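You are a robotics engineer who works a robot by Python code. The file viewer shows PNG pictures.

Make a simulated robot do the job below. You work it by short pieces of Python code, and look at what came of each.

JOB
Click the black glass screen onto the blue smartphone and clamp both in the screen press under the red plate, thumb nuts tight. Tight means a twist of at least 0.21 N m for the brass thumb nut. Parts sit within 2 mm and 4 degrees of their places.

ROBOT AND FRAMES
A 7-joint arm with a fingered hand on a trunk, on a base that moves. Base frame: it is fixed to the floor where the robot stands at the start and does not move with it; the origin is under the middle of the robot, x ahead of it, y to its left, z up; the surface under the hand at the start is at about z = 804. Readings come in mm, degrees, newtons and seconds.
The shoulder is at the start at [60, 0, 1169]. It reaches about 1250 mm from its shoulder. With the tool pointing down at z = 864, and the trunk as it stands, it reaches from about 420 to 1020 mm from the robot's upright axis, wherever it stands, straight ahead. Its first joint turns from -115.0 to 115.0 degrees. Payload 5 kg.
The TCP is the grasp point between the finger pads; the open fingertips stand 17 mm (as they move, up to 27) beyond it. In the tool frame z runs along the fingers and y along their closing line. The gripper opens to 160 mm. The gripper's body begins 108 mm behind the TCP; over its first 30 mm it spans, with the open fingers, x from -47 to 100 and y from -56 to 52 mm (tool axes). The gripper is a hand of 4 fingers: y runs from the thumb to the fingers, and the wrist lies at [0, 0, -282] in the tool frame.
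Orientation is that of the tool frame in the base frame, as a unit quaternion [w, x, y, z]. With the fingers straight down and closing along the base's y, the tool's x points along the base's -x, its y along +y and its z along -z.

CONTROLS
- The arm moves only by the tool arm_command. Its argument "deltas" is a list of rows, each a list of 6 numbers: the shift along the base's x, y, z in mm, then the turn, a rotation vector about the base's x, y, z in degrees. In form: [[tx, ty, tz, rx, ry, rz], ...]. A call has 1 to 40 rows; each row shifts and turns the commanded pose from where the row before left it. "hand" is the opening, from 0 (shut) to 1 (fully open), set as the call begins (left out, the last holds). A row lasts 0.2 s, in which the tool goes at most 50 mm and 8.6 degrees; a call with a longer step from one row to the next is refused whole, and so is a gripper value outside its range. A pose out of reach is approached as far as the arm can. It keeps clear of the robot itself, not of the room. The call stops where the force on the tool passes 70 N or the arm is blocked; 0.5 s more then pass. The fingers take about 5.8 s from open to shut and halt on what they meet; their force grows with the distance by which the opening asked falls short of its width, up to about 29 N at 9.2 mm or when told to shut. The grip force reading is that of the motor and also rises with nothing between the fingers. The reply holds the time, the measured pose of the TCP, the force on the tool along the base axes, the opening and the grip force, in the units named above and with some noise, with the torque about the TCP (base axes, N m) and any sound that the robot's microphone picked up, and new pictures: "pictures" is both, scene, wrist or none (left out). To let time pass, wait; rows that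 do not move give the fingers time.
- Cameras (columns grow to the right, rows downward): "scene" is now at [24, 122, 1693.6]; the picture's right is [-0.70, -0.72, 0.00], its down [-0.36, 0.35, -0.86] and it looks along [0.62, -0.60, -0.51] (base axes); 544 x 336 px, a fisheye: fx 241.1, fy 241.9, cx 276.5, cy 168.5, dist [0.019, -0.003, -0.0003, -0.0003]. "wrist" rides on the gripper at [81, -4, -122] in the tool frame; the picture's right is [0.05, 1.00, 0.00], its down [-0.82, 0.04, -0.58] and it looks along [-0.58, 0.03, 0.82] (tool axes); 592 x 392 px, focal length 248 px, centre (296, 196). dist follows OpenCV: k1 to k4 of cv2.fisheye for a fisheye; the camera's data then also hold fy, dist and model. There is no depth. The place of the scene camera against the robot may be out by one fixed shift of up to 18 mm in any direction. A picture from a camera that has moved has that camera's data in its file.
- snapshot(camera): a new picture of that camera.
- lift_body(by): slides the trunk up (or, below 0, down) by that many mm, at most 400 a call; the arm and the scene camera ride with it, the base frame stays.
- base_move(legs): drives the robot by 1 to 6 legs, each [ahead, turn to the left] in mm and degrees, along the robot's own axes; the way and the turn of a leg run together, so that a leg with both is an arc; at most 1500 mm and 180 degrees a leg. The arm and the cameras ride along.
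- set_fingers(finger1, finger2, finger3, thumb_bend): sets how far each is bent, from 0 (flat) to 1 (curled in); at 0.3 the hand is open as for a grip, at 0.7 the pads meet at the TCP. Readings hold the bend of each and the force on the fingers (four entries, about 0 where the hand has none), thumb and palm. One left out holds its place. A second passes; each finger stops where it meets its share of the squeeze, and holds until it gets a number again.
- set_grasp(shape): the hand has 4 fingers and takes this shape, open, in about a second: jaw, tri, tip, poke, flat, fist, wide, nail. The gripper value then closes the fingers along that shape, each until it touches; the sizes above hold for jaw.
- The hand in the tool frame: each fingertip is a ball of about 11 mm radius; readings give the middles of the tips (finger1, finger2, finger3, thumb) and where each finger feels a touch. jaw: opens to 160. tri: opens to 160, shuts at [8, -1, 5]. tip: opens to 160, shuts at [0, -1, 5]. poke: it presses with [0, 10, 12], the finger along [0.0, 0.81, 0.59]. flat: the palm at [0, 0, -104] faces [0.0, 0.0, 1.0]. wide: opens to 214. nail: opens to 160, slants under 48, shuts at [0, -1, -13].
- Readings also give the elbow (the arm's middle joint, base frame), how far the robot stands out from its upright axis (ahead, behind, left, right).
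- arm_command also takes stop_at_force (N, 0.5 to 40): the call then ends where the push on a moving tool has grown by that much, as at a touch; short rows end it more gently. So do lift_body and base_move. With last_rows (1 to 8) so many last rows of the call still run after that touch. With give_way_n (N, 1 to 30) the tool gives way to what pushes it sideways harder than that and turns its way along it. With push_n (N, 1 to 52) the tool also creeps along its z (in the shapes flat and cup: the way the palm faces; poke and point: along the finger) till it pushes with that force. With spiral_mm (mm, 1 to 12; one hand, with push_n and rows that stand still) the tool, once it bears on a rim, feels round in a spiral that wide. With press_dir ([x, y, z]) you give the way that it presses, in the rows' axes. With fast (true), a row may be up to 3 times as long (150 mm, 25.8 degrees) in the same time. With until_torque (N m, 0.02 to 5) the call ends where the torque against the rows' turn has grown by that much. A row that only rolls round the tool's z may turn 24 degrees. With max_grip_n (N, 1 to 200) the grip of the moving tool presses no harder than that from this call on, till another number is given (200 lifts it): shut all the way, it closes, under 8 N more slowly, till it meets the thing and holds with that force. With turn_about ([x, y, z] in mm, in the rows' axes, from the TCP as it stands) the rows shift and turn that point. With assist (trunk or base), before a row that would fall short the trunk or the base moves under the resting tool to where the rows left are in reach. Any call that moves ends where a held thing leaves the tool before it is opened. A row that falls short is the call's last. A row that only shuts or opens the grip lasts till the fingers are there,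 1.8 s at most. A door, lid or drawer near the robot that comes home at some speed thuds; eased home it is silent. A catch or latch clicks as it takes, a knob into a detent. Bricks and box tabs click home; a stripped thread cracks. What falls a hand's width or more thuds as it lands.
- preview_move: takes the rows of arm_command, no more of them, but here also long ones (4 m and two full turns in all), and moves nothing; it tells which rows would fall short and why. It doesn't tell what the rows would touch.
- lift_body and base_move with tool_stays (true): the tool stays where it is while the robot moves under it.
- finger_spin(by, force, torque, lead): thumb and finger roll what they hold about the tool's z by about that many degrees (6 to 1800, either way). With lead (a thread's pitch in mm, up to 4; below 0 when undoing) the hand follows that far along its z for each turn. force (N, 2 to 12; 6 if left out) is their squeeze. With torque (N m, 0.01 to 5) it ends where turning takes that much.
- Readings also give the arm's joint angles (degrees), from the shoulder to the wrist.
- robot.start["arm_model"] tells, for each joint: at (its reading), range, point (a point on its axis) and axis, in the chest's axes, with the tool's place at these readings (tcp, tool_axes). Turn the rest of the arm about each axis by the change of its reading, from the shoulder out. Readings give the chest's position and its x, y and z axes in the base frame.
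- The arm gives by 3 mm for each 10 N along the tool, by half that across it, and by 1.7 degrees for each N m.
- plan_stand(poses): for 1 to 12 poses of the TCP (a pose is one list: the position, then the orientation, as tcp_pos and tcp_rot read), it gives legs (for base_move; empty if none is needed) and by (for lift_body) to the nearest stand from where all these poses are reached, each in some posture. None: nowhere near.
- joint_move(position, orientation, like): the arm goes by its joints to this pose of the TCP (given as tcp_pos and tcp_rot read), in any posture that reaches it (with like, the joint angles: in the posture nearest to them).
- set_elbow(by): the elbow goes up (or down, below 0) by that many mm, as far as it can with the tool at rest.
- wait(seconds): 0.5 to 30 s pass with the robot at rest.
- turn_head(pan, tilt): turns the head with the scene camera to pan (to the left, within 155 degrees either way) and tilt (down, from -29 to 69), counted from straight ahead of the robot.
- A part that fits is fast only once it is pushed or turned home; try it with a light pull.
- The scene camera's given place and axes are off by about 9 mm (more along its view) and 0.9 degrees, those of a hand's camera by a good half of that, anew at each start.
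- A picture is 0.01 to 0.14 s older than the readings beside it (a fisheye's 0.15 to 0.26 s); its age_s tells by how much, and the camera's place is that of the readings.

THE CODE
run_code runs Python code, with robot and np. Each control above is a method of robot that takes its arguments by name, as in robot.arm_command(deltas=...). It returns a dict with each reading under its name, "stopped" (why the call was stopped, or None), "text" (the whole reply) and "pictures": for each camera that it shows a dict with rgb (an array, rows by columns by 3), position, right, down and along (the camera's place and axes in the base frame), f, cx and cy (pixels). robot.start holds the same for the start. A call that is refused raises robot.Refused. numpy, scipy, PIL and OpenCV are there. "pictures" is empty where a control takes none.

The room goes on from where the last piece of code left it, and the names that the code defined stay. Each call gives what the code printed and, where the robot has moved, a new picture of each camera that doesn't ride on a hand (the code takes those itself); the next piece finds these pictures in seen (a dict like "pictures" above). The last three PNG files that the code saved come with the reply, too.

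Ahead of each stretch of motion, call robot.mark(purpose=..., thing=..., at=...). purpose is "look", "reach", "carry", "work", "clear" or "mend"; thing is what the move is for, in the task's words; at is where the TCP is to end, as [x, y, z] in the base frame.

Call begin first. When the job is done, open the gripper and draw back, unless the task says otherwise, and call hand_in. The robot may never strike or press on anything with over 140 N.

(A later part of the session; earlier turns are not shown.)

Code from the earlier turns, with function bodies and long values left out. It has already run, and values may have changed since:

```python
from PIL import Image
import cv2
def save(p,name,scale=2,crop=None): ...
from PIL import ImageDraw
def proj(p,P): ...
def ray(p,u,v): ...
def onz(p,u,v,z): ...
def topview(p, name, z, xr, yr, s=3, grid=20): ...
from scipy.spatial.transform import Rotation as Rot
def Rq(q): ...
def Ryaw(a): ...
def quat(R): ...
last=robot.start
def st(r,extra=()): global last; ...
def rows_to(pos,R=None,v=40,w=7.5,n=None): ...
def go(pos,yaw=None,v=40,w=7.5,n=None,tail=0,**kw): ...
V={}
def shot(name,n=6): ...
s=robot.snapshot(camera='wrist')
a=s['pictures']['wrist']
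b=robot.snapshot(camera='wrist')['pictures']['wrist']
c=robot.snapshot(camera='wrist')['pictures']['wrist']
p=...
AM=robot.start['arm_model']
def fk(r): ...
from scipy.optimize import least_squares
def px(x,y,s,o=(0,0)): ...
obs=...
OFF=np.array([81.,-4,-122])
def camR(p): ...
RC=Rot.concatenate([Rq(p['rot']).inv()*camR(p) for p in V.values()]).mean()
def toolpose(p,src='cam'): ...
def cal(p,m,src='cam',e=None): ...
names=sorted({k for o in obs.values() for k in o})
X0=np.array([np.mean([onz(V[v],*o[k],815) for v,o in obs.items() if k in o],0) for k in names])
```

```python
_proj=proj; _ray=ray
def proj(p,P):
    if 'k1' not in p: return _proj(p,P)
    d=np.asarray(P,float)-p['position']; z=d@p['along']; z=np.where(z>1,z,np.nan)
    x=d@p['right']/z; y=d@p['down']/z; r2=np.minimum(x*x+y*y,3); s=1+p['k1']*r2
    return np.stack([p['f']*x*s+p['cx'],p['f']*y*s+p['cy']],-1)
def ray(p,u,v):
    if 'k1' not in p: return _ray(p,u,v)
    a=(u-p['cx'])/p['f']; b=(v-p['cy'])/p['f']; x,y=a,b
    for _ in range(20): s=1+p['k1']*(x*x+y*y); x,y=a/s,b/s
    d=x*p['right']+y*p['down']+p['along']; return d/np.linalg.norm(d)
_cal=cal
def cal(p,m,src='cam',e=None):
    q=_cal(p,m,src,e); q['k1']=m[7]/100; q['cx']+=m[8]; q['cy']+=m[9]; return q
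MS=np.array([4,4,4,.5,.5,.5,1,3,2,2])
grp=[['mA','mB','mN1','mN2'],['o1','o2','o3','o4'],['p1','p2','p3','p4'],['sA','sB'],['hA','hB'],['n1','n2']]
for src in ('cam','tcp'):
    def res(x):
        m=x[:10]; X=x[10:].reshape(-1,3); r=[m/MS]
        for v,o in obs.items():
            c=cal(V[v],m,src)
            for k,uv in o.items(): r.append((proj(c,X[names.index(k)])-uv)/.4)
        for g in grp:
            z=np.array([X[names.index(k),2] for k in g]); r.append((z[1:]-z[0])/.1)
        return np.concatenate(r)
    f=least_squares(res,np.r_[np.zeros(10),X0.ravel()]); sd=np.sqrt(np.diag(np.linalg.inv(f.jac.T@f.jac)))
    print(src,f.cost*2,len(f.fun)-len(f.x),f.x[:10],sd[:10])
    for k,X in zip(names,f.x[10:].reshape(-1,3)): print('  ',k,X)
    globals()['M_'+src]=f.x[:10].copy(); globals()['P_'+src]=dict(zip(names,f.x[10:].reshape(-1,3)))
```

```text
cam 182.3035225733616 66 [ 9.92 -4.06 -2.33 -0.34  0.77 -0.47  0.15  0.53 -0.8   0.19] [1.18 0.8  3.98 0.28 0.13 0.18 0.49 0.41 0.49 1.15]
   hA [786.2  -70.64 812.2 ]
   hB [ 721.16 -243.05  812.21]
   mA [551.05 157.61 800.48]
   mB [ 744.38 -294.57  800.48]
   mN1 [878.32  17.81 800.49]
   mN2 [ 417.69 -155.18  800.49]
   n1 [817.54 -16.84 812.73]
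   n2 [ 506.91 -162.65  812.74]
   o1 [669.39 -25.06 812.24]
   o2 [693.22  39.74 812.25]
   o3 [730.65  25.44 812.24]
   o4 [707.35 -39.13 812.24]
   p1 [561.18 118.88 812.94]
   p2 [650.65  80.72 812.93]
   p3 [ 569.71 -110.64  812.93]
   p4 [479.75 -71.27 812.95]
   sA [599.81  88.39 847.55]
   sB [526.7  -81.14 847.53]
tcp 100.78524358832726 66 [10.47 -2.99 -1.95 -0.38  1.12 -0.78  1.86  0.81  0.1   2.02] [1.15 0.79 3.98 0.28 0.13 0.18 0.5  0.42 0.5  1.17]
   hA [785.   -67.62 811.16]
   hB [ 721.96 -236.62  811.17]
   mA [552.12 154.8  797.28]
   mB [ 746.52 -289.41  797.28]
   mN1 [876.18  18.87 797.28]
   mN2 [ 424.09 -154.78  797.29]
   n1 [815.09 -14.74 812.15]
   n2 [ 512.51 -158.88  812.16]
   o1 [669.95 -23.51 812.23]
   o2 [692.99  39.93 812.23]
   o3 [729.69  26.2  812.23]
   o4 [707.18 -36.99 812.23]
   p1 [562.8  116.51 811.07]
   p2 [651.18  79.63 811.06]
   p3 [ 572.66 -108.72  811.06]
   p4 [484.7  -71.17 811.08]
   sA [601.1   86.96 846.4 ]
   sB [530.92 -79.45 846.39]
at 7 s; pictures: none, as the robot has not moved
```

```python
from scipy.ndimage import map_coordinates, gaussian_filter1d
def rect_from(Ps):
    Ps=np.array(Ps); c=Ps.mean(0); e=[Ps[(i+1)%4]-Ps[i] for i in range(4)]
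    a=(e[0]-e[2])/2; b=(e[1]-e[3])/2
    if abs(a[1])<abs(a[0]): a,b=b,a
    if a[1]<0: a=-a
    return np.array([c[0],c[1],c[2],np.degrees(np.arctan2(a[1],a[0])),np.linalg.norm(a),np.linalg.norm(b)])
def axes(r):
    t=np.radians(r[3]); return np.array([np.cos(t),np.sin(t),0]),np.array([np.sin(t),-np.cos(t),0])
def edge(r,i):
    a,b=axes(r); c=np.array(r[:3])
    if i<2: s=1-2*i; return c+s*b*r[5]/2,a,r[4]/2,s*b
    s=1-2*(i-2); return c+s*a*r[4]/2,b,r[5]/2,s*a
def find_edge(c,r,i,rng=2.5,marg=9,thr=10,skip=None,mask=None,gam=1.0):
    m,d,h,nrm=edge(r,i)
    ts=np.linspace(-h+marg,h-marg,400); uv=proj(c,m+ts[:,None]*d)
    ok=np.isfinite(uv[:,0])&(uv[:,0]>4)&(uv[:,0]<587)&(uv[:,1]>4)&(uv[:,1]<387)
    if skip: ok&=~skip(ts)
    out=[]; prev=None; im=c['rgbf']
    ss=np.arange(-rng-2,rng+2.01,.25)
    for t,q in zip(ts[ok],uv[ok]):
        if prev is not None and np.linalg.norm(q-prev)<1: continue
        prev=q
        if mask is not None and mask[int(q[1]),int(q[0])]: continue
        tg=proj(c,m+(t+1)*d)-q; tg/=np.linalg.norm(tg); n=np.array([-tg[1],tg[0]])
        pts=q+ss[:,None]*n
        pr=np.stack([map_coordinates(im[...,k],[pts[:,1],pts[:,0]],order=1,mode='nearest') for k in range(3)],1)
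        g=gaussian_filter1d(pr,2,axis=0,order=1)*4; gm=np.linalg.norm(g,axis=1)
        j=8+np.argmax(gm[8:-8])
        if gm[j]<thr or j==8 or j==len(ss)-9: continue
        dj=.5*(gm[j-1]-gm[j+1])/(gm[j-1]-2*gm[j]+gm[j+1])
        out.append(q+(ss[j]+dj*.25)*n)
    return np.array(out)
def undist(c,uv):
    a=(uv[:,0]-c['cx'])/c['f']; b=(uv[:,1]-c['cy'])/c['f']; x,y=a,b
    for _ in range(6): s=1+c['k1']*(x*x+y*y); x,y=a/s,b/s
    return np.stack([x,y,np.ones_like(x)],1)
def edge_res(c,r,i,uv):
    m,d,h,_=edge(r,i); n=np.cross(m-c['position'],d); n=np.array([n@c['right'],n@c['down'],n@c['along']]); n/=np.hypot(n[0],n[1])
    return undist(c,uv)@n*c['f']
def overlay(c,rects,name,s=2.5,crop=None,pts=(),uvs=()):
    crop=crop or (0,0,592,392); I=Image.fromarray(c['rgb']).crop(crop); I=I.resize((int(I.width*s),int(I.height*s)),Image.BICUBIC); D=ImageDraw.Draw(I)
    T=lambda uv:[((u+.5-crop[0])*s,(v+.5-crop[1])*s) for u,v in uv if np.isfinite(u) and abs(u)<1e4 and abs(v)<1e4]
    for r in rects:
        for i in range(4):
            m,d,h,_=edge(r,i); L=T(proj(c,m+np.linspace(-h,h,20)[:,None]*d))
            if len(L)>1: D.line(L,fill=(0,255,0))
    for P in pts:
        for x,y in T([proj(c,P)]): D.line([(x-4,y),(x+4,y)],fill=(255,0,255)); D.line([(x,y-4),(x,y+4)],fill=(255,0,255))
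    for uv in uvs:
        for x,y in T(uv): D.point((x,y),fill=(255,0,255))
    I.save(name)
P=P_tcp; C={v:cal(V[v],M_tcp,'tcp') for v in V}
RE={'mat':rect_from([P[k] for k in('mA','mN1','mB','mN2')]),'or':rect_from([P[k] for k in('o1','o2','o3','o4')]),'base':rect_from([P[k] for k in('p1','p2','p3','p4')])}
o=lambda x,y,z:onz(C['v0'],*px(x,y,5,(90,0)),z)
RE['plate']=rect_from([o(120,542,811),o(704,765,811),o(667,879,811),o(115,681,811)])
RE['scr']=rect_from([o(112,128,803),o(589,402,803),o(524,580,803),o(82,346,803)])
RE['ph']=rect_from([o(641,428,812),o(1056,604,812),o(978,776,812),o(595,621,812)])
print(RE)
overlay(C['v1'],RE.values(),'a.png',4,(90,0,420,260)); overlay(C['v2'],RE.values(),'b.png',4,(150,0,510,260)); overlay(C['v3'],RE.values(),'c.png',3,(60,0,560,260))
```

```text
{'mat': array([649.73, -67.63, 797.28,  67.36, 334.72, 350.41]), 'or': array([699.95,   1.41, 812.23,  70.22,  67.28,  39.39]), 'base': array([567.83,   4.06, 811.07,  67.39, 203.67,  95.7 ]), 'plate': array([ 753.64, -151.41,  811.  ,   70.05,  203.98,   54.8 ]), 'scr': array([ 636.41, -154.99,  803.  ,   63.35,  143.56,   67.2 ]), 'ph': array([700.39,   0.97, 812.  ,  70.56, 147.52,  71.08])}
at 7 s; pictures: a.png, b.png, c.png
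```

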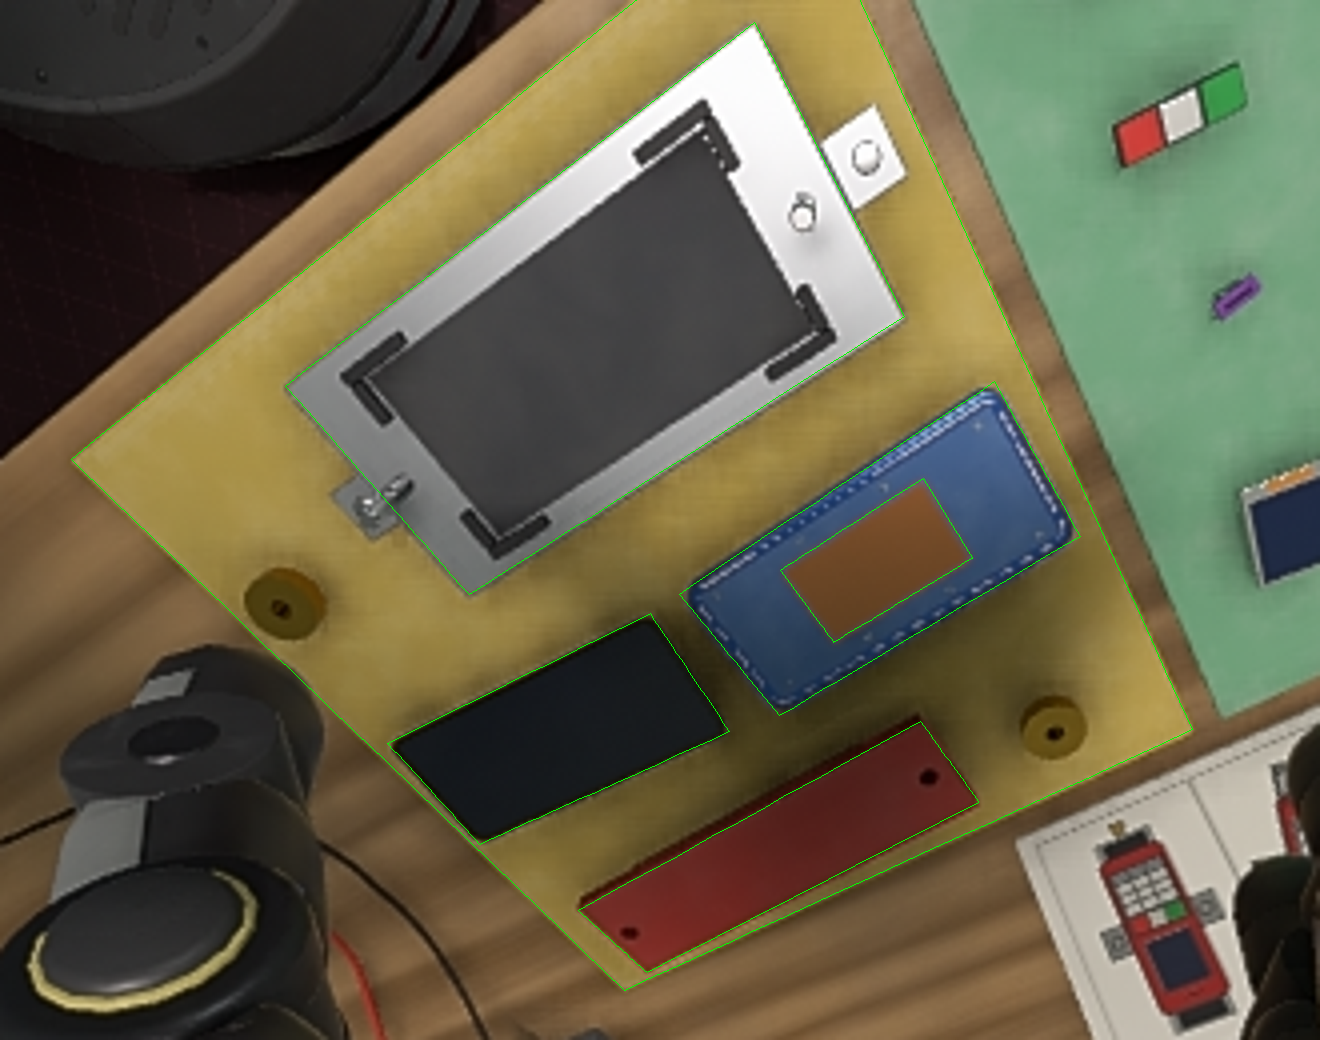

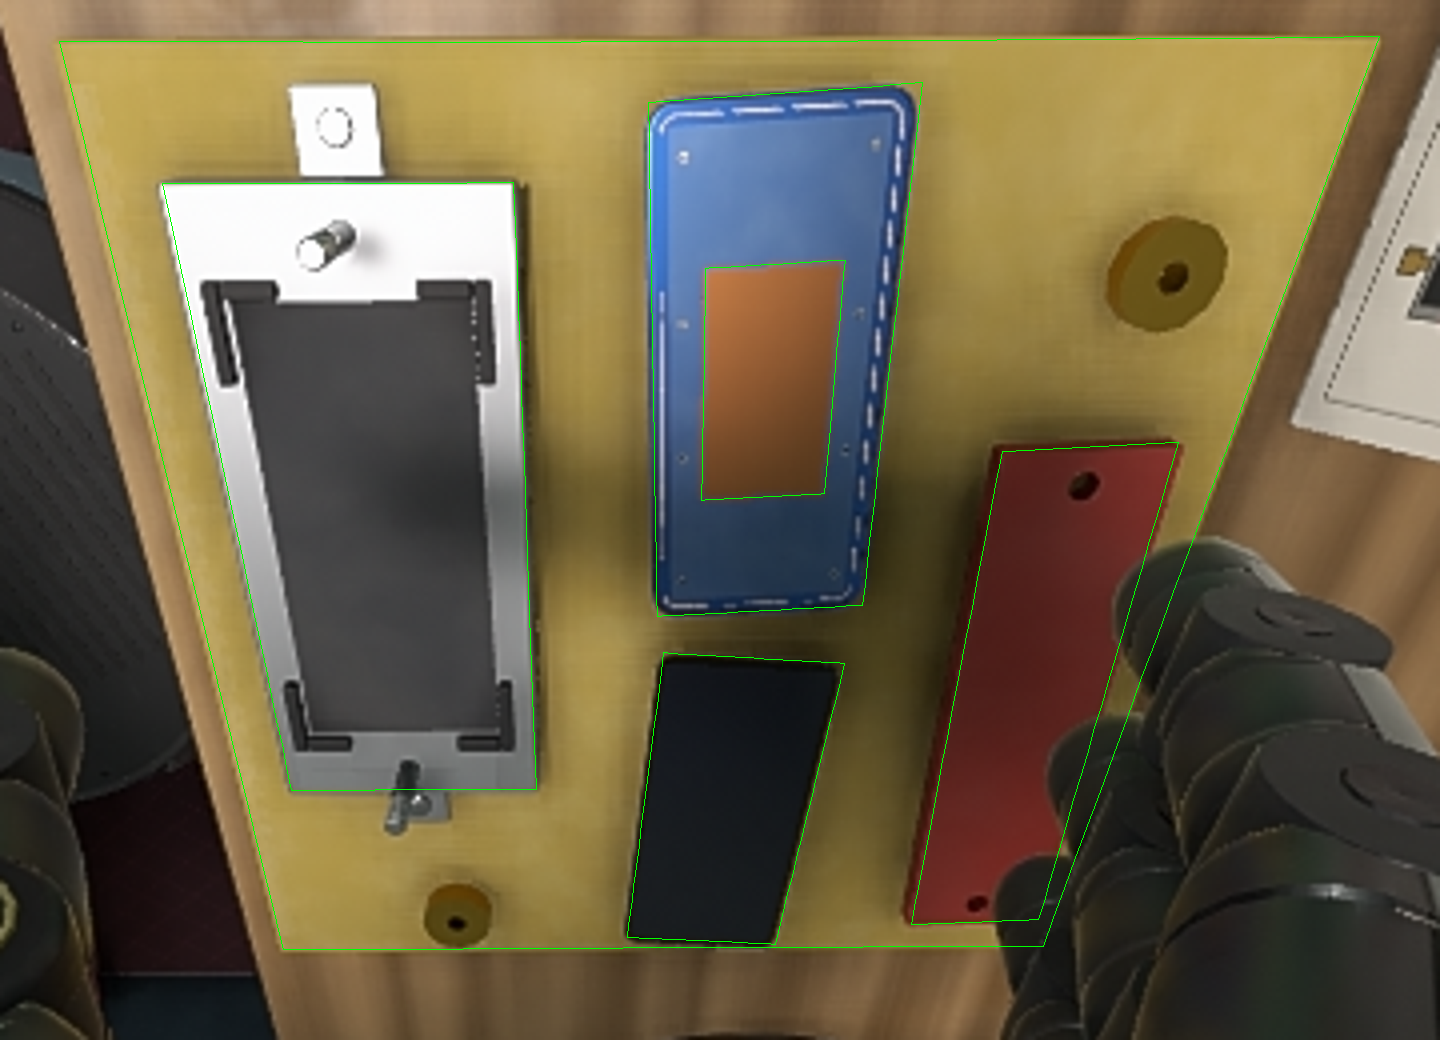

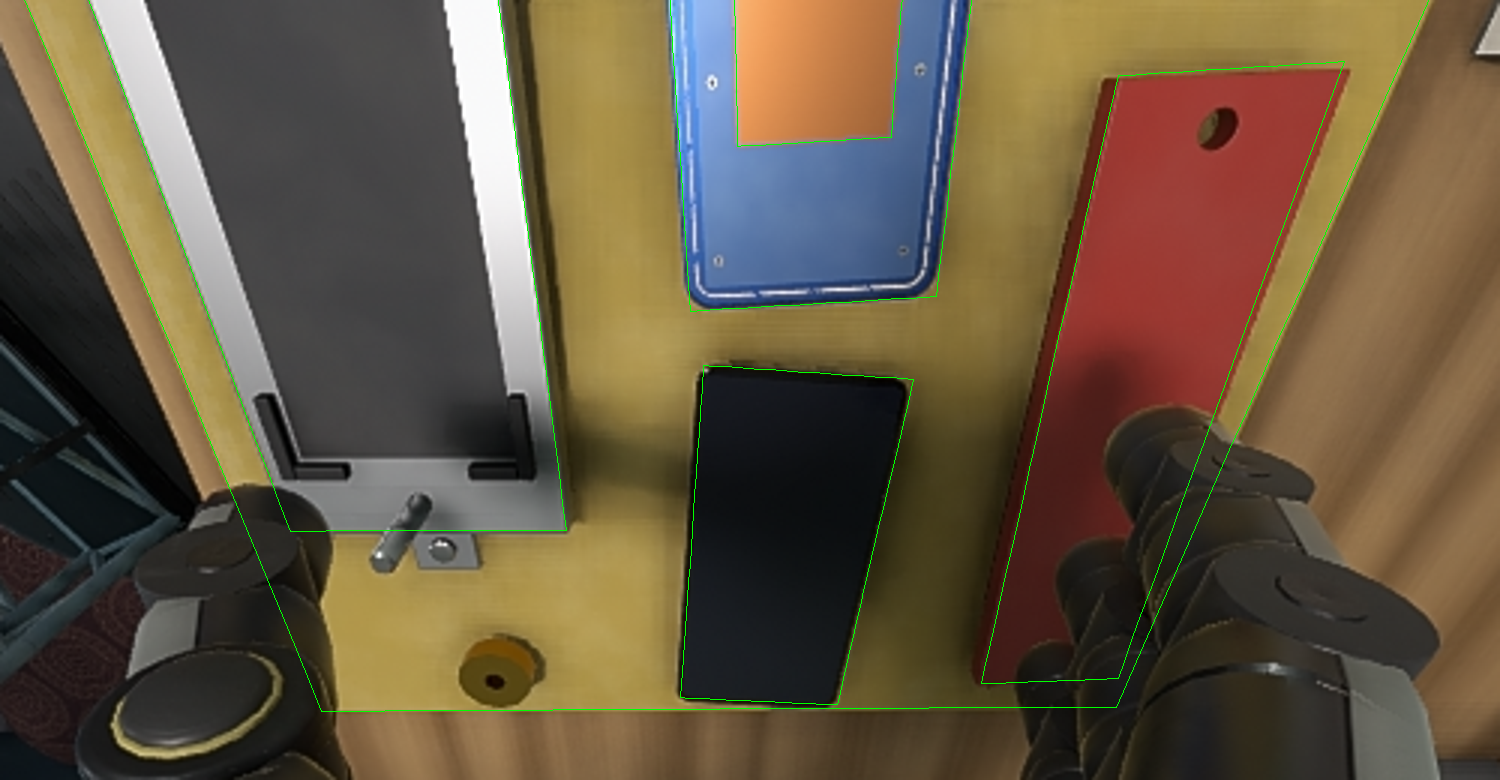

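```python
mask_open=np.zeros((392,592),np.uint8)
cv2.fillPoly(mask_open,[np.array([(80,392),(80,240),(100,180),(125,157),(160,157),(176,180),(180,260),(215,360),(215,392)]),np.array([(365,392),(390,250),(395,210),(408,180),(424,170),(424,140),(440,128),(470,132),(503,155),(510,180),(545,205),(570,392)])],1)
MASK={v:mask_open for v in V}
RE['pad']=np.r_[RE['base'][:3],RE['base'][3],147,71]
TH={'plate':10.,'scr':4.,'ph':6.,'base':None}
def side_vis(c,r,i):
    m,d,h,n=edge(r,i); return (c['position']-m)@n>0
def collect(C,RE,TH,rng=2.5,views=None):
    E=[]
    for v in (views or C):
        c=C[v]
        for k,r in RE.items():
            for i in range(4):
                low=False
                if k in TH and side_vis(c,r,i):
                    if TH[k] is None: continue
                    low=True
                rr=r.copy()
                if low: rr[2]-=TH[k]
                skip=None; marg=9 if k in('scr','ph') else 4
                if k=='pad': marg=26
                if k=='base' and i>=2: skip=lambda t:abs(t)<22
                uv=find_edge(c,rr,i,rng,marg,thr=7,skip=skip,mask=MASK[v])
                if len(uv)>5: E.append((v,k,i,low,uv))
    return E
def BA(E,RE,TH,m0,src,ps=(1.,.1),ms=MS,e0=None,pts=True,zmat=None):
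    ks=list(RE); ts=[k for k in TH if TH[k] is not None]; vs=sorted({e[0] for e in E})
    def unpack(x):
        m=x[:10]; j=10; e={v:x[j+6*n:j+6*n+6] for n,v in enumerate(vs)}; j+=6*len(vs)
        R={k:x[j+6*n:j+6*n+6] for n,k in enumerate(ks)}; j+=6*len(ks); T=dict(TH); T.update(zip(ts,x[j:])); return m,e,R,T
    def res(x,det=False):
        m,e,R,T=unpack(x); C={v:cal(V[v],m,src,e[v]) for v in vs}; r=[m/ms]+[np.r_[e[v][:3]/ps[0],e[v][3:]/ps[1]] for v in vs]
        if zmat: r.append([(R['mat'][2]-zmat[0])/zmat[1]])
        for v,k,i,low,uv in E:
            rr=R[k].copy()
            if low: rr[2]-=T[k]
            d=edge_res(C[v],rr,i,uv)
            if det and (abs(np.median(d))>.25): print('   off',v,k,i,low,len(d),round(np.median(d),2),round(d.std(),2))
            d=np.sign(d)*np.sqrt(2*.25*(np.sqrt(1+d*d/.25)-1))
            r.append(d/np.sqrt(.3**2+len(d)*.1**2))
        return np.concatenate(r)
    x0=np.r_[m0,np.concatenate([(e0 or {}).get(v,np.zeros(6)) for v in vs]),np.concatenate([RE[k] for k in ks]),[TH[k] for k in ts]]
    f=least_squares(res,x0,max_nfev=15); sd=np.sqrt(np.diag(np.linalg.pinv(f.jac.T@f.jac))); res(f.x,True)
    m,e,R,T=unpack(f.x); sm,_,sR,_=unpack(sd)
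    print(src,'cost',round(2*f.cost,1),'m',m,'sd',sm)
    for v in vs: print('  ',v,e[v])
    for k in ks: print('  ',k,R[k],T.get(k),sR[k][:4])
    return m,e,{k:R[k].copy() for k in R},T,{v:cal(V[v],m,src,e[v]) for v in vs}
E=collect(C,RE,TH,3)
m,e,RE1,TH1,C1=BA(E,RE,TH,M_tcp,'tcp')
E=collect(C1,RE1,TH1,1.5)
for src in ('tcp','cam'):
    globals()['B_'+src]=BA(E,RE1,TH1,m,src)
```

```text
off v0 plate 2 True 20 0.34 0.27
   off v0 ph 3 False 30 -1.47 0.62
   off v1 ph 2 False 32 1.14 0.72
   off v1 ph 3 False 29 -0.43 0.76
   off v2 base 3 False 26 0.56 0.2
   off v2 plate 1 True 91 1.91 1.29
   off v2 ph 0 False 72 -1.8 1.08
   off v2 ph 2 True 17 -0.26 0.17
   off v3 base 3 False 26 -0.41 0.5
   off v3 plate 1 True 133 -0.65 1.67
   off v3 ph 3 False 29 0.29 0.08
tcp cost 1359.2 m [ 5.8  -0.46 -0.03  0.23  0.34 -0.01 -0.57  0.53 -0.28 -1.33] sd [1.39 0.94 4.   0.25 0.24 0.34 0.57 0.18 0.24 1.02]
   v0 [ 0.41 -0.43 -0.66  0.01  0.01  0.03]
   v1 [-0.63  0.95  0.48 -0.07  0.04 -0.  ]
   v2 [ 0.7   0.09 -0.43 -0.04 -0.14 -0.08]
   v3 [-0.49 -0.6   0.62  0.03  0.07  0.06]
   mat [647.99 -71.95 795.67  66.26 344.6  360.88] None [1.03 1.18 4.52 0.41]
   or [700.65  -1.77 812.31  69.29  68.25  40.18] None [0.98 1.08 4.51 0.44]
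   base [565.36   2.7  809.56  66.37 209.13  98.28] None [0.9  0.81 4.49 0.42]
   plate [ 753.05 -160.15  809.81   68.58  208.98   58.31] 8.212111022354017 [1.8  2.06 4.59 0.42]
   scr [ 632.22 -158.26  806.6    62.36  146.81   68.5 ] 1.2558628340547093 [1.48 1.68 4.53 0.42]
   ph [701.53  -3.23 804.24  69.48 152.11  74.14] -6.0354987592810065 [0.99 1.1  4.58 0.42]
   pad [565.45   2.52 810.46  66.29 150.54  71.91] None [0.89 0.8  4.48 0.42]
   off v0 plate 1 True 76 -0.26 0.37
   off v0 plate 2 True 21 0.29 0.33
   off v0 ph 3 False 9 -1.53 0.62
   off v1 ph 2 False 30 1.19 0.73
   off v1 ph 3 False 28 -0.45 0.66
   off v2 base 3 False 26 0.56 0.23
   off v3 base 3 False 29 -0.41 0.51
tcp cost 570.0 m [ 5.58 -0.61 -0.02  0.23  0.37  0.   -0.64  0.38 -0.25 -1.2 ] sd [1.37 0.93 4.   0.24 0.24 0.34 0.56 0.17 0.23 1.01]
   v0 [ 0.35 -0.35 -0.71  0.04 -0.03  0.01]
   v1 [-0.58  0.77  0.62 -0.01  0.04 -0.01]
   v2 [ 0.77  0.1  -0.43 -0.02 -0.1  -0.07]
   v3 [-0.54 -0.52  0.53  0.03  0.09  0.08]
   mat [647.91 -71.86 795.73  66.29 344.92 361.19] None [1.03 1.17 4.52 0.41]
   or [700.52  -1.58 812.54  69.23  68.28  40.15] None [0.98 1.08 4.51 0.44]
   base [565.25   2.92 809.69  66.33 209.18  98.33] None [0.89 0.8  4.49 0.42]
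   plate [ 752.71 -160.05  809.43   68.5   209.35   59.31] 8.07582025754614 [1.79 2.05 4.58 0.42]
   scr [ 632.08 -158.28  806.33   62.35  147.01   68.6 ] 1.0386287754953816 [1.48 1.67 4.53 0.42]
   ph [701.54  -3.44 802.18  69.27 152.97  75.37] -9.331360295879389 [0.99 1.1  4.58 0.42]
   pad [565.37   2.71 810.67  66.3  150.51  71.91] None [0.89 0.8  4.48 0.42]
   off v0 plate 1 True 76 -0.26 0.37
   off v0 plate 2 True 21 0.28 0.33
   off v0 ph 3 False 9 -1.54 0.62
   off v1 ph 2 False 30 1.2 0.73
   off v1 ph 3 False 28 -0.45 0.66
   off v2 base 3 False 26 0.57 0.24
   off v3 base 3 False 29 -0.42 0.51
cam cost 574.7 m [ 5.17 -1.95  0.01  0.31  0.33  0.03 -0.85  0.36 -0.27 -1.53] sd [1.37 0.93 4.   0.24 0.24 0.34 0.56 0.17 0.23 1.01]
   v0 [-0.12 -0.15  0.16  0.03 -0.01 -0.04]
   v1 [-0.01 -0.01  1.23 -0.07  0.02  0.06]
   v2 [ 0.59 -0.68 -1.85  0.   -0.13 -0.09]
   v3 [-0.46  0.84  0.46  0.03  0.06  0.08]
   mat [646.78 -71.82 797.07  66.25 344.97 361.2 ] None [1.03 1.17 4.52 0.41]
   or [699.53  -1.64 813.73  69.18  68.32  40.16] None [0.98 1.08 4.51 0.44]
   base [564.21   2.97 811.02  66.29 209.17  98.35] None [0.89 0.8  4.49 0.42]
   plate [ 751.58 -160.11  810.75   68.46  209.3    59.19] 8.263244896124261 [1.79 2.05 4.58 0.42]
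   scr [ 630.93 -158.29  807.62   62.31  147.     68.59] 1.1128754459435692 [1.48 1.67 4.53 0.42]
   ph [700.55  -3.5  803.35  69.22 153.04  75.41] -9.410554428991023 [0.99 1.1  4.58 0.42]
   pad [564.33   2.77 811.96  66.26 150.56  71.94] None [0.89 0.8  4.48 0.42]
at 7 s; pictures: none, as the robot has not moved
```

```python
def zoom(p,name,crop,s=8,g=1.0):
    a=(np.clip(p['rgbf']/255,0,1)**g*255).astype(np.uint8); I=Image.fromarray(a).crop(crop); I.resize((int(I.width*s),int(I.height*s)),Image.BICUBIC).save(name)
zoom(V['v3'],'a.png',(270,70,390,160),11,.55)
zoom(V['v0'],'b.png',(100,20,310,180),6.5,.55)
zoom(V['v1'],'c.png',(180,85,370,250),7,.55)
```

```text
at 7 s; pictures: a.png, b.png, c.png
```

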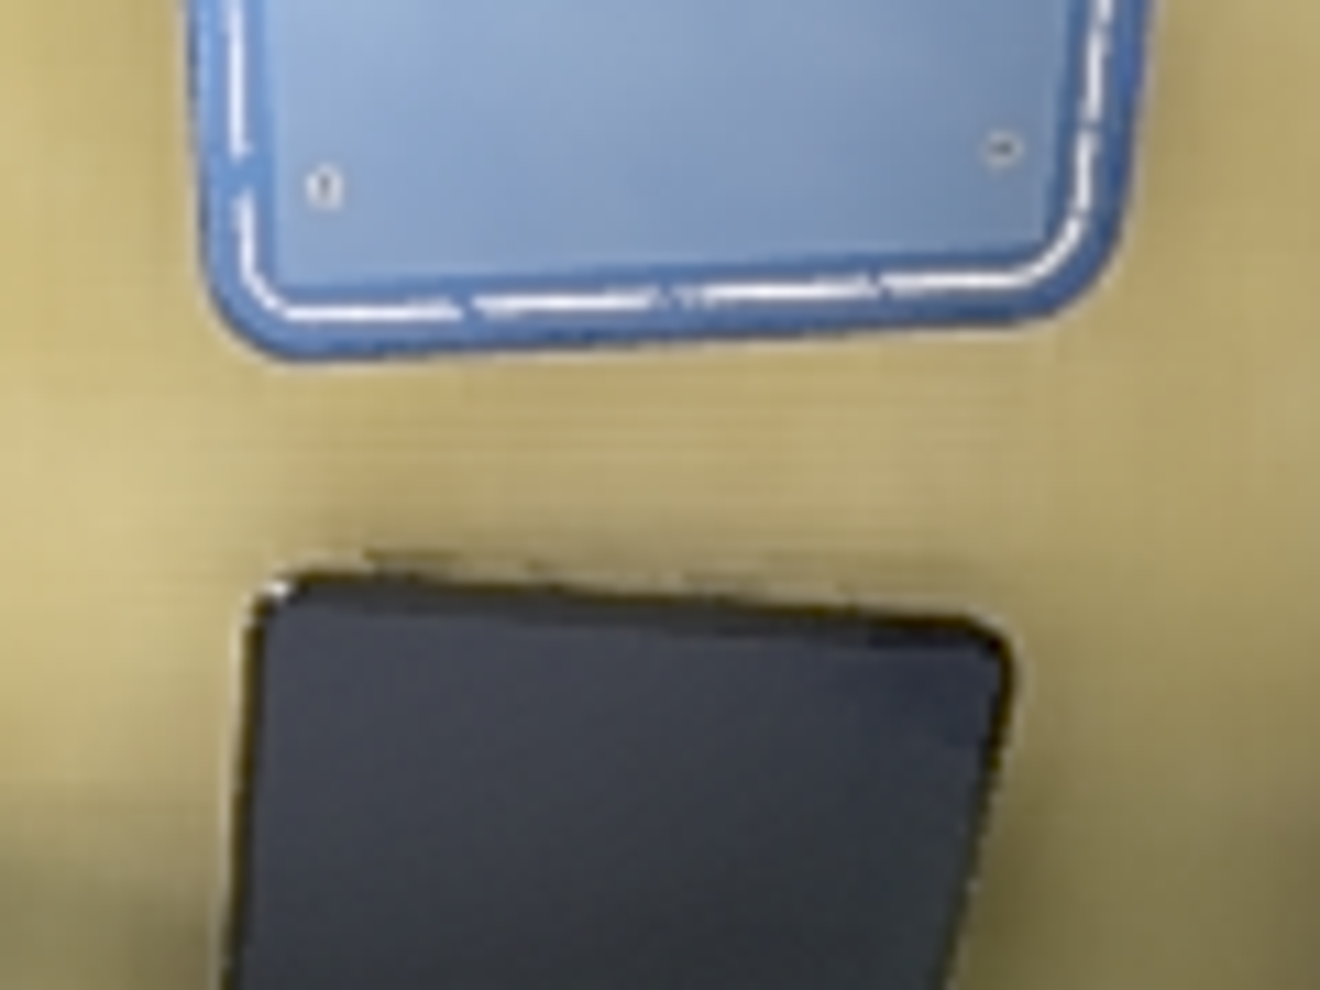

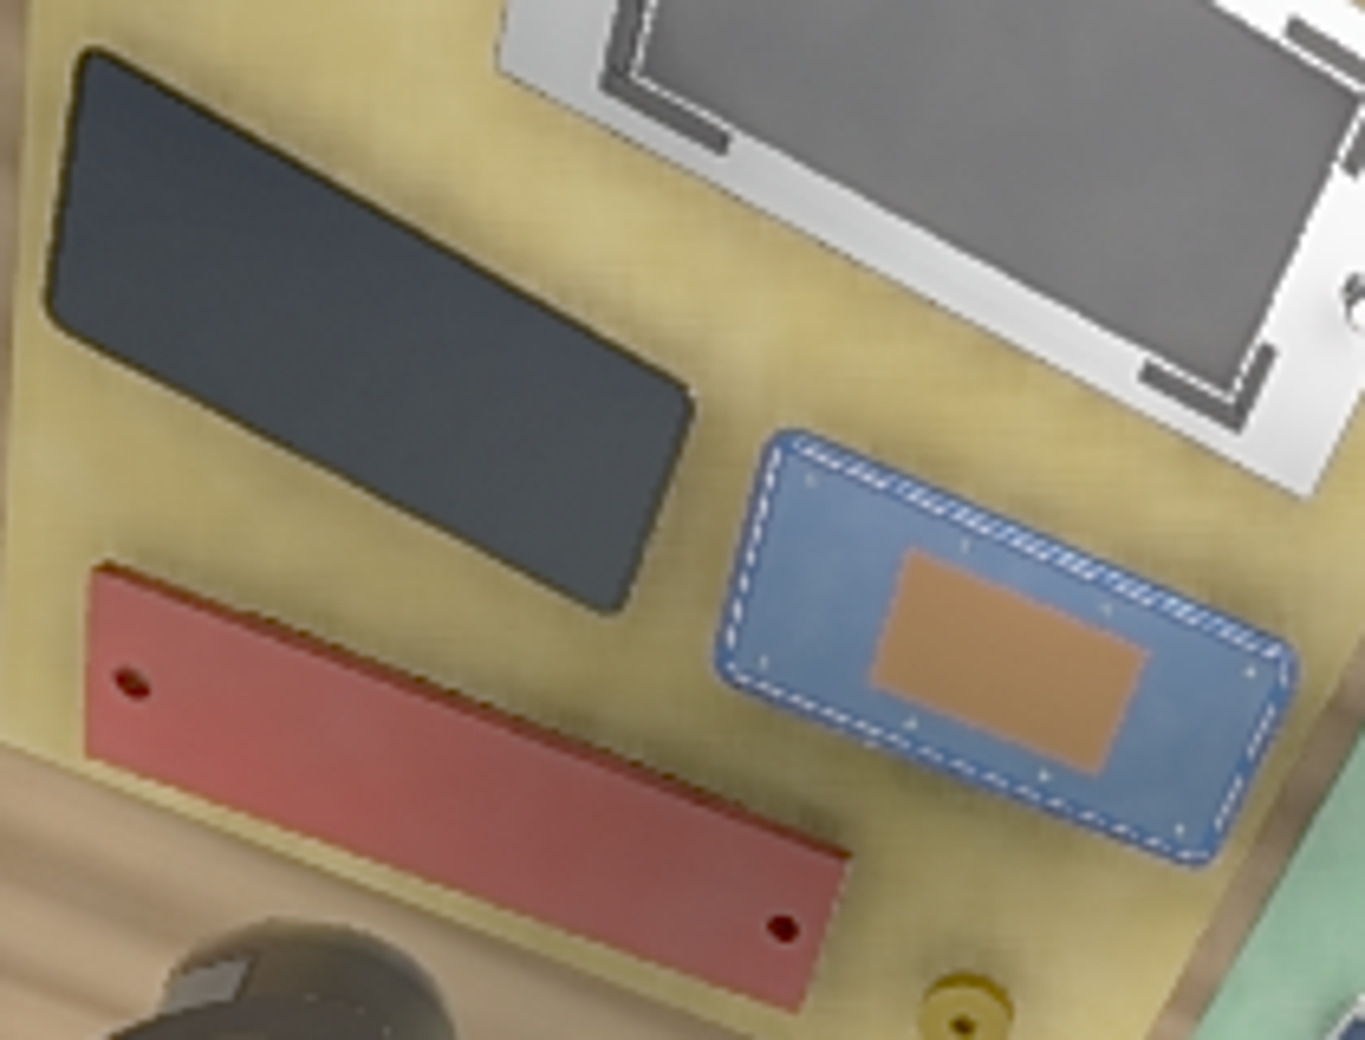

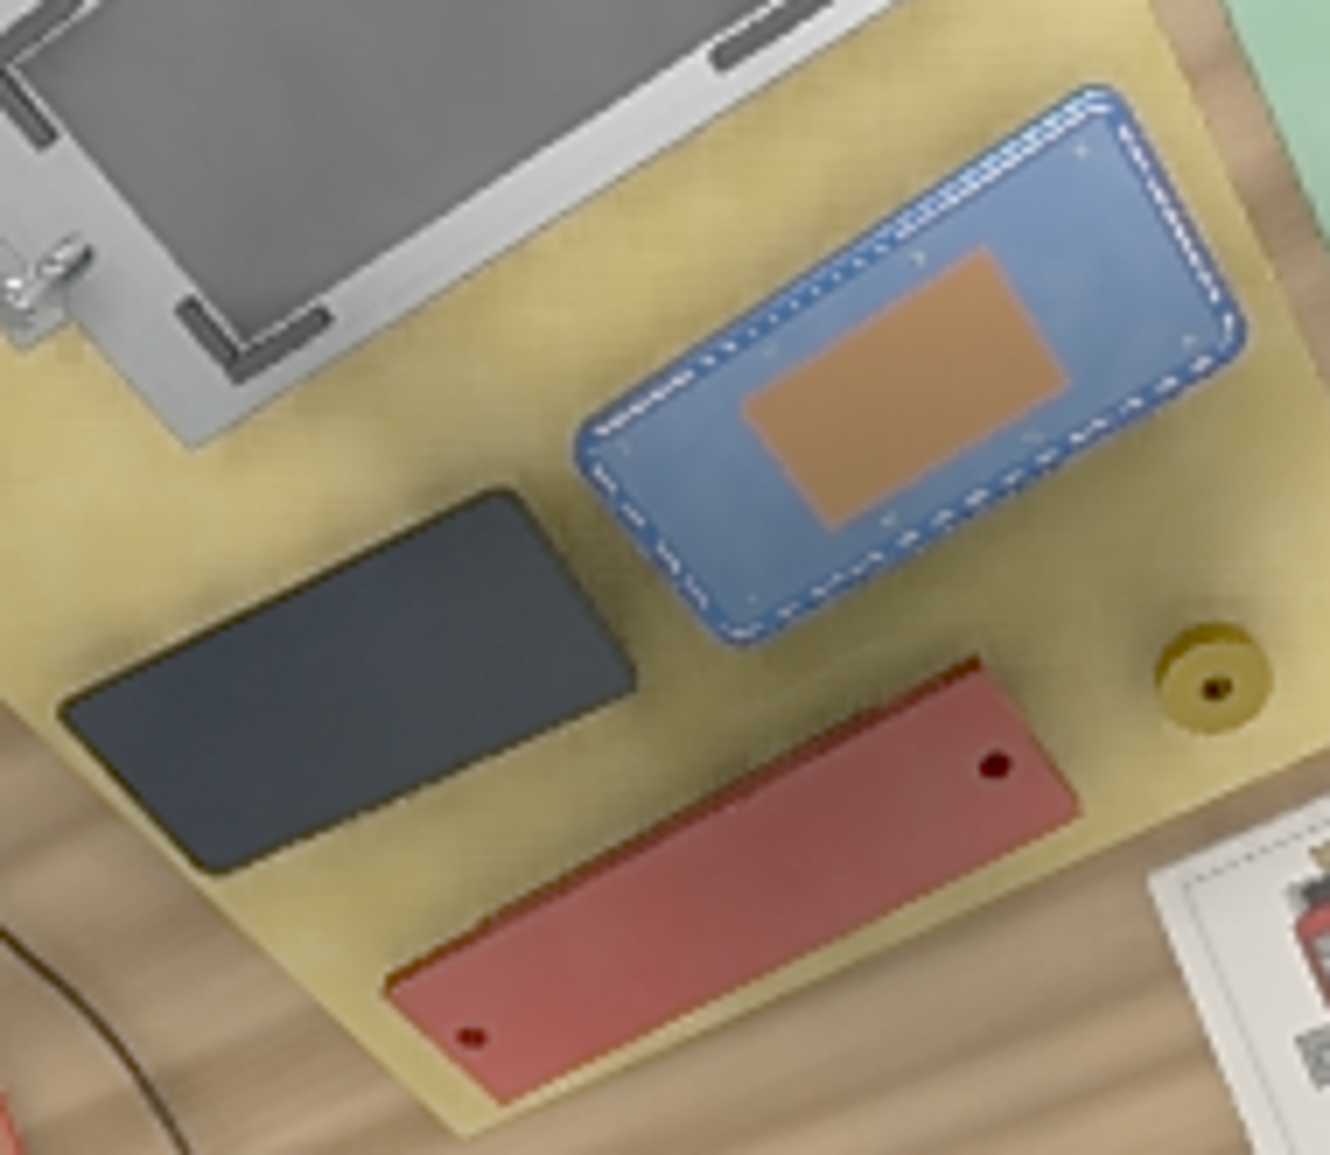

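```python
go([632,-158,862],-117.6,n=9,hand=0.55,tail=3); print(last['fingertips'])
p=shot('v4'); m,e,RE,TH,C=B_tcp
c=cal(p,m,'tcp'); T,Rt=toolpose(p,'tcp')
def circ(c,P,r):
    d=P-c['position']; L=np.linalg.norm(d); d/=L; a=np.cross(d,[0,0,1.]); a/=np.linalg.norm(a); b=np.cross(d,a); t=np.linspace(0,2*np.pi,120)
    return proj(c,P+r*L/np.sqrt(L*L-r*r)*(np.cos(t)[:,None]*a+np.sin(t)[:,None]*b))
overlay(c,[RE['scr'],RE['plate'],RE['base'],RE['mat']],'a.png',2.5,uvs=[circ(c,T+Rt.apply(t),11) for t in p['tips']])
zoom(p,'b.png',(190,0,410,160),6,.6); print(toolpose(p,'cam')[0],fk(last))
```

```text
t 9.1 pos [ 636.4 -156.6  863.1] yaw,ty,tx [-117.33    0.1    -0.06] F [-0.4, 0.2, -0.8] T [0.01, 0.05, -0.01] w 87.8 g 0.1 stop None
[[29.4, 54.2, 6.4], [0.3, 54.3, 5.6], [-30.0, 53.5, 5.2], [-0.1, -55.9, 4.0]]
[ 636.26 -155.7   863.77] [ 636.14 -156.35  858.76]
at 9 s; pictures: scene, a.png, b.png
```

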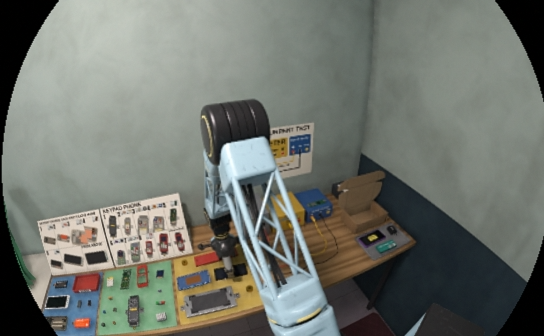

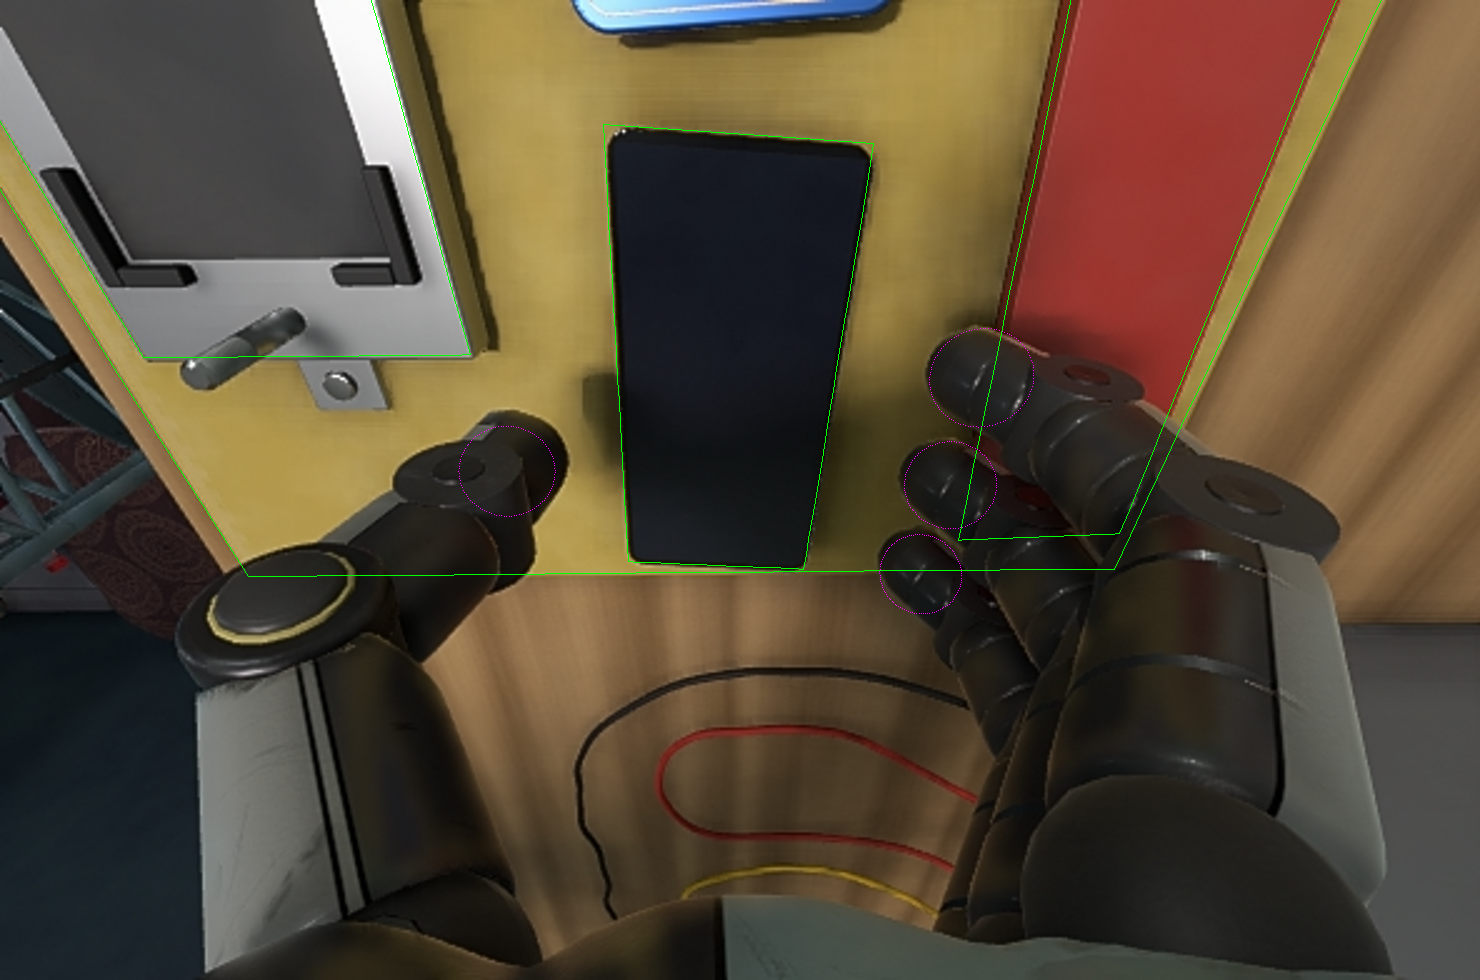

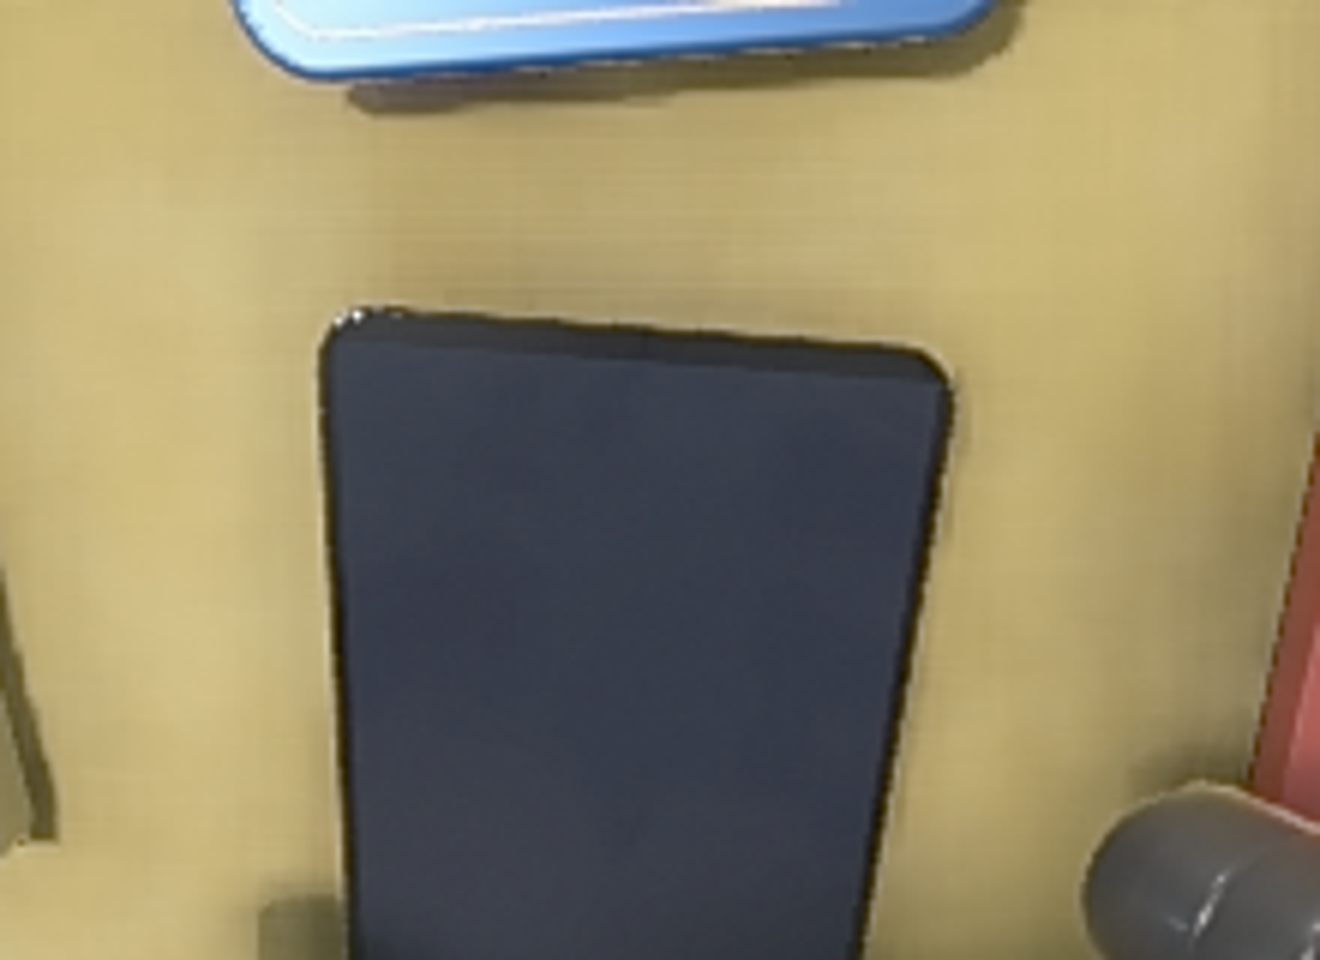

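```python
go([633,-158,836],-117.6,n=4)
p0=np.array(last['tcp_pos'])
r=go([632.3,-158.3,808],None,v=2.5,stop_at_force=3); print(r['text'])
p=shot('v5'); c=cal(p,m,'tcp'); T,Rt=toolpose(p,'tcp')
overlay(c,[RE['scr'],RE['plate'],RE['base'],RE['mat']],'a.png',2.5,uvs=[circ(c,T+Rt.apply(t),rr) for t,rr in zip(p['tips'],(11,11,11,13))])
print(toolpose(p,'cam')[0],fk(last))
```

```text
t 10.5 pos [ 632.7 -159.4  835.8] yaw,ty,tx [-117.74    0.1    -0.06] F [-0.2, -0.3, 0.2] T [-0.02, -0.02, -0.01] w 88.2 g 0.1 stop None
t 12.6 pos [ 630.6 -157.9  822.4] yaw,ty,tx [-117.74    0.04   -0.16] F [0.2, 0.2, 1.0] T [-0.01, -0.03, 0.0] w 88.6 g 0.0 stop stopped in row 8: the force on the tool changed by as much as was asked; the commanded pose now lies on the row's line, as far along as the tool got
time: 12.6
tcp_pos: [630.6, -157.9, 822.4]
tcp_rot: [0.001, 0.856, 0.517, -0.001]
ft_force: [0.2, 0.2, 1.0]
ft_torque: [-0.01, -0.03, 0.0]
gripper_width: 88.6
grip_force: 0.0
shape: jaw
bend: [0.48, 0.48, 0.48, 0.48]
finger forces: [0.6, 0.3, 0.1, 0.1, 0.0, 0.1]
fingertips: [[30.2, 55.4, 5.7], [0.3, 55.2, 5.1], [-30.2, 55.3, 5.5], [-0.1, -55.9, 4.0]]
touch: [[31.1, 56.4, 18.3], [1.5, 57.0, 18.5], -, -]
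joint angles: [17.4, 42.8, 2.4, 113.8, -4.3, 23.4, 16.1]
elbow: [417.7, -107.1, 1506.0]
joints allow a turn about the tool's z of: [210.0, -240.0]
trunk travel left (down, up): [-525.0, 465.0]
robot x, y, heading: [-1.4, 1.8, -0.0]
stands out: [730.0, 310.0, 350.0, 350.0]
chest position: [-0.0, 0.4, 1172.8]
chest axes: [[1.0, 0.0, -0.0001], [0.0, 1.0, 0.0], [0.0001, 0.0, 1.0]]
head pan, tilt: [-44.1, 30.4]
stopped in row 8: the force on the tool changed by as much as was asked; the commanded pose now lies on the row's line, as far along as the tool got
[ 631.12 -157.68  823.1 ] [ 632.34 -158.28  818.68]
at 13 s; pictures: scene, a.png
```

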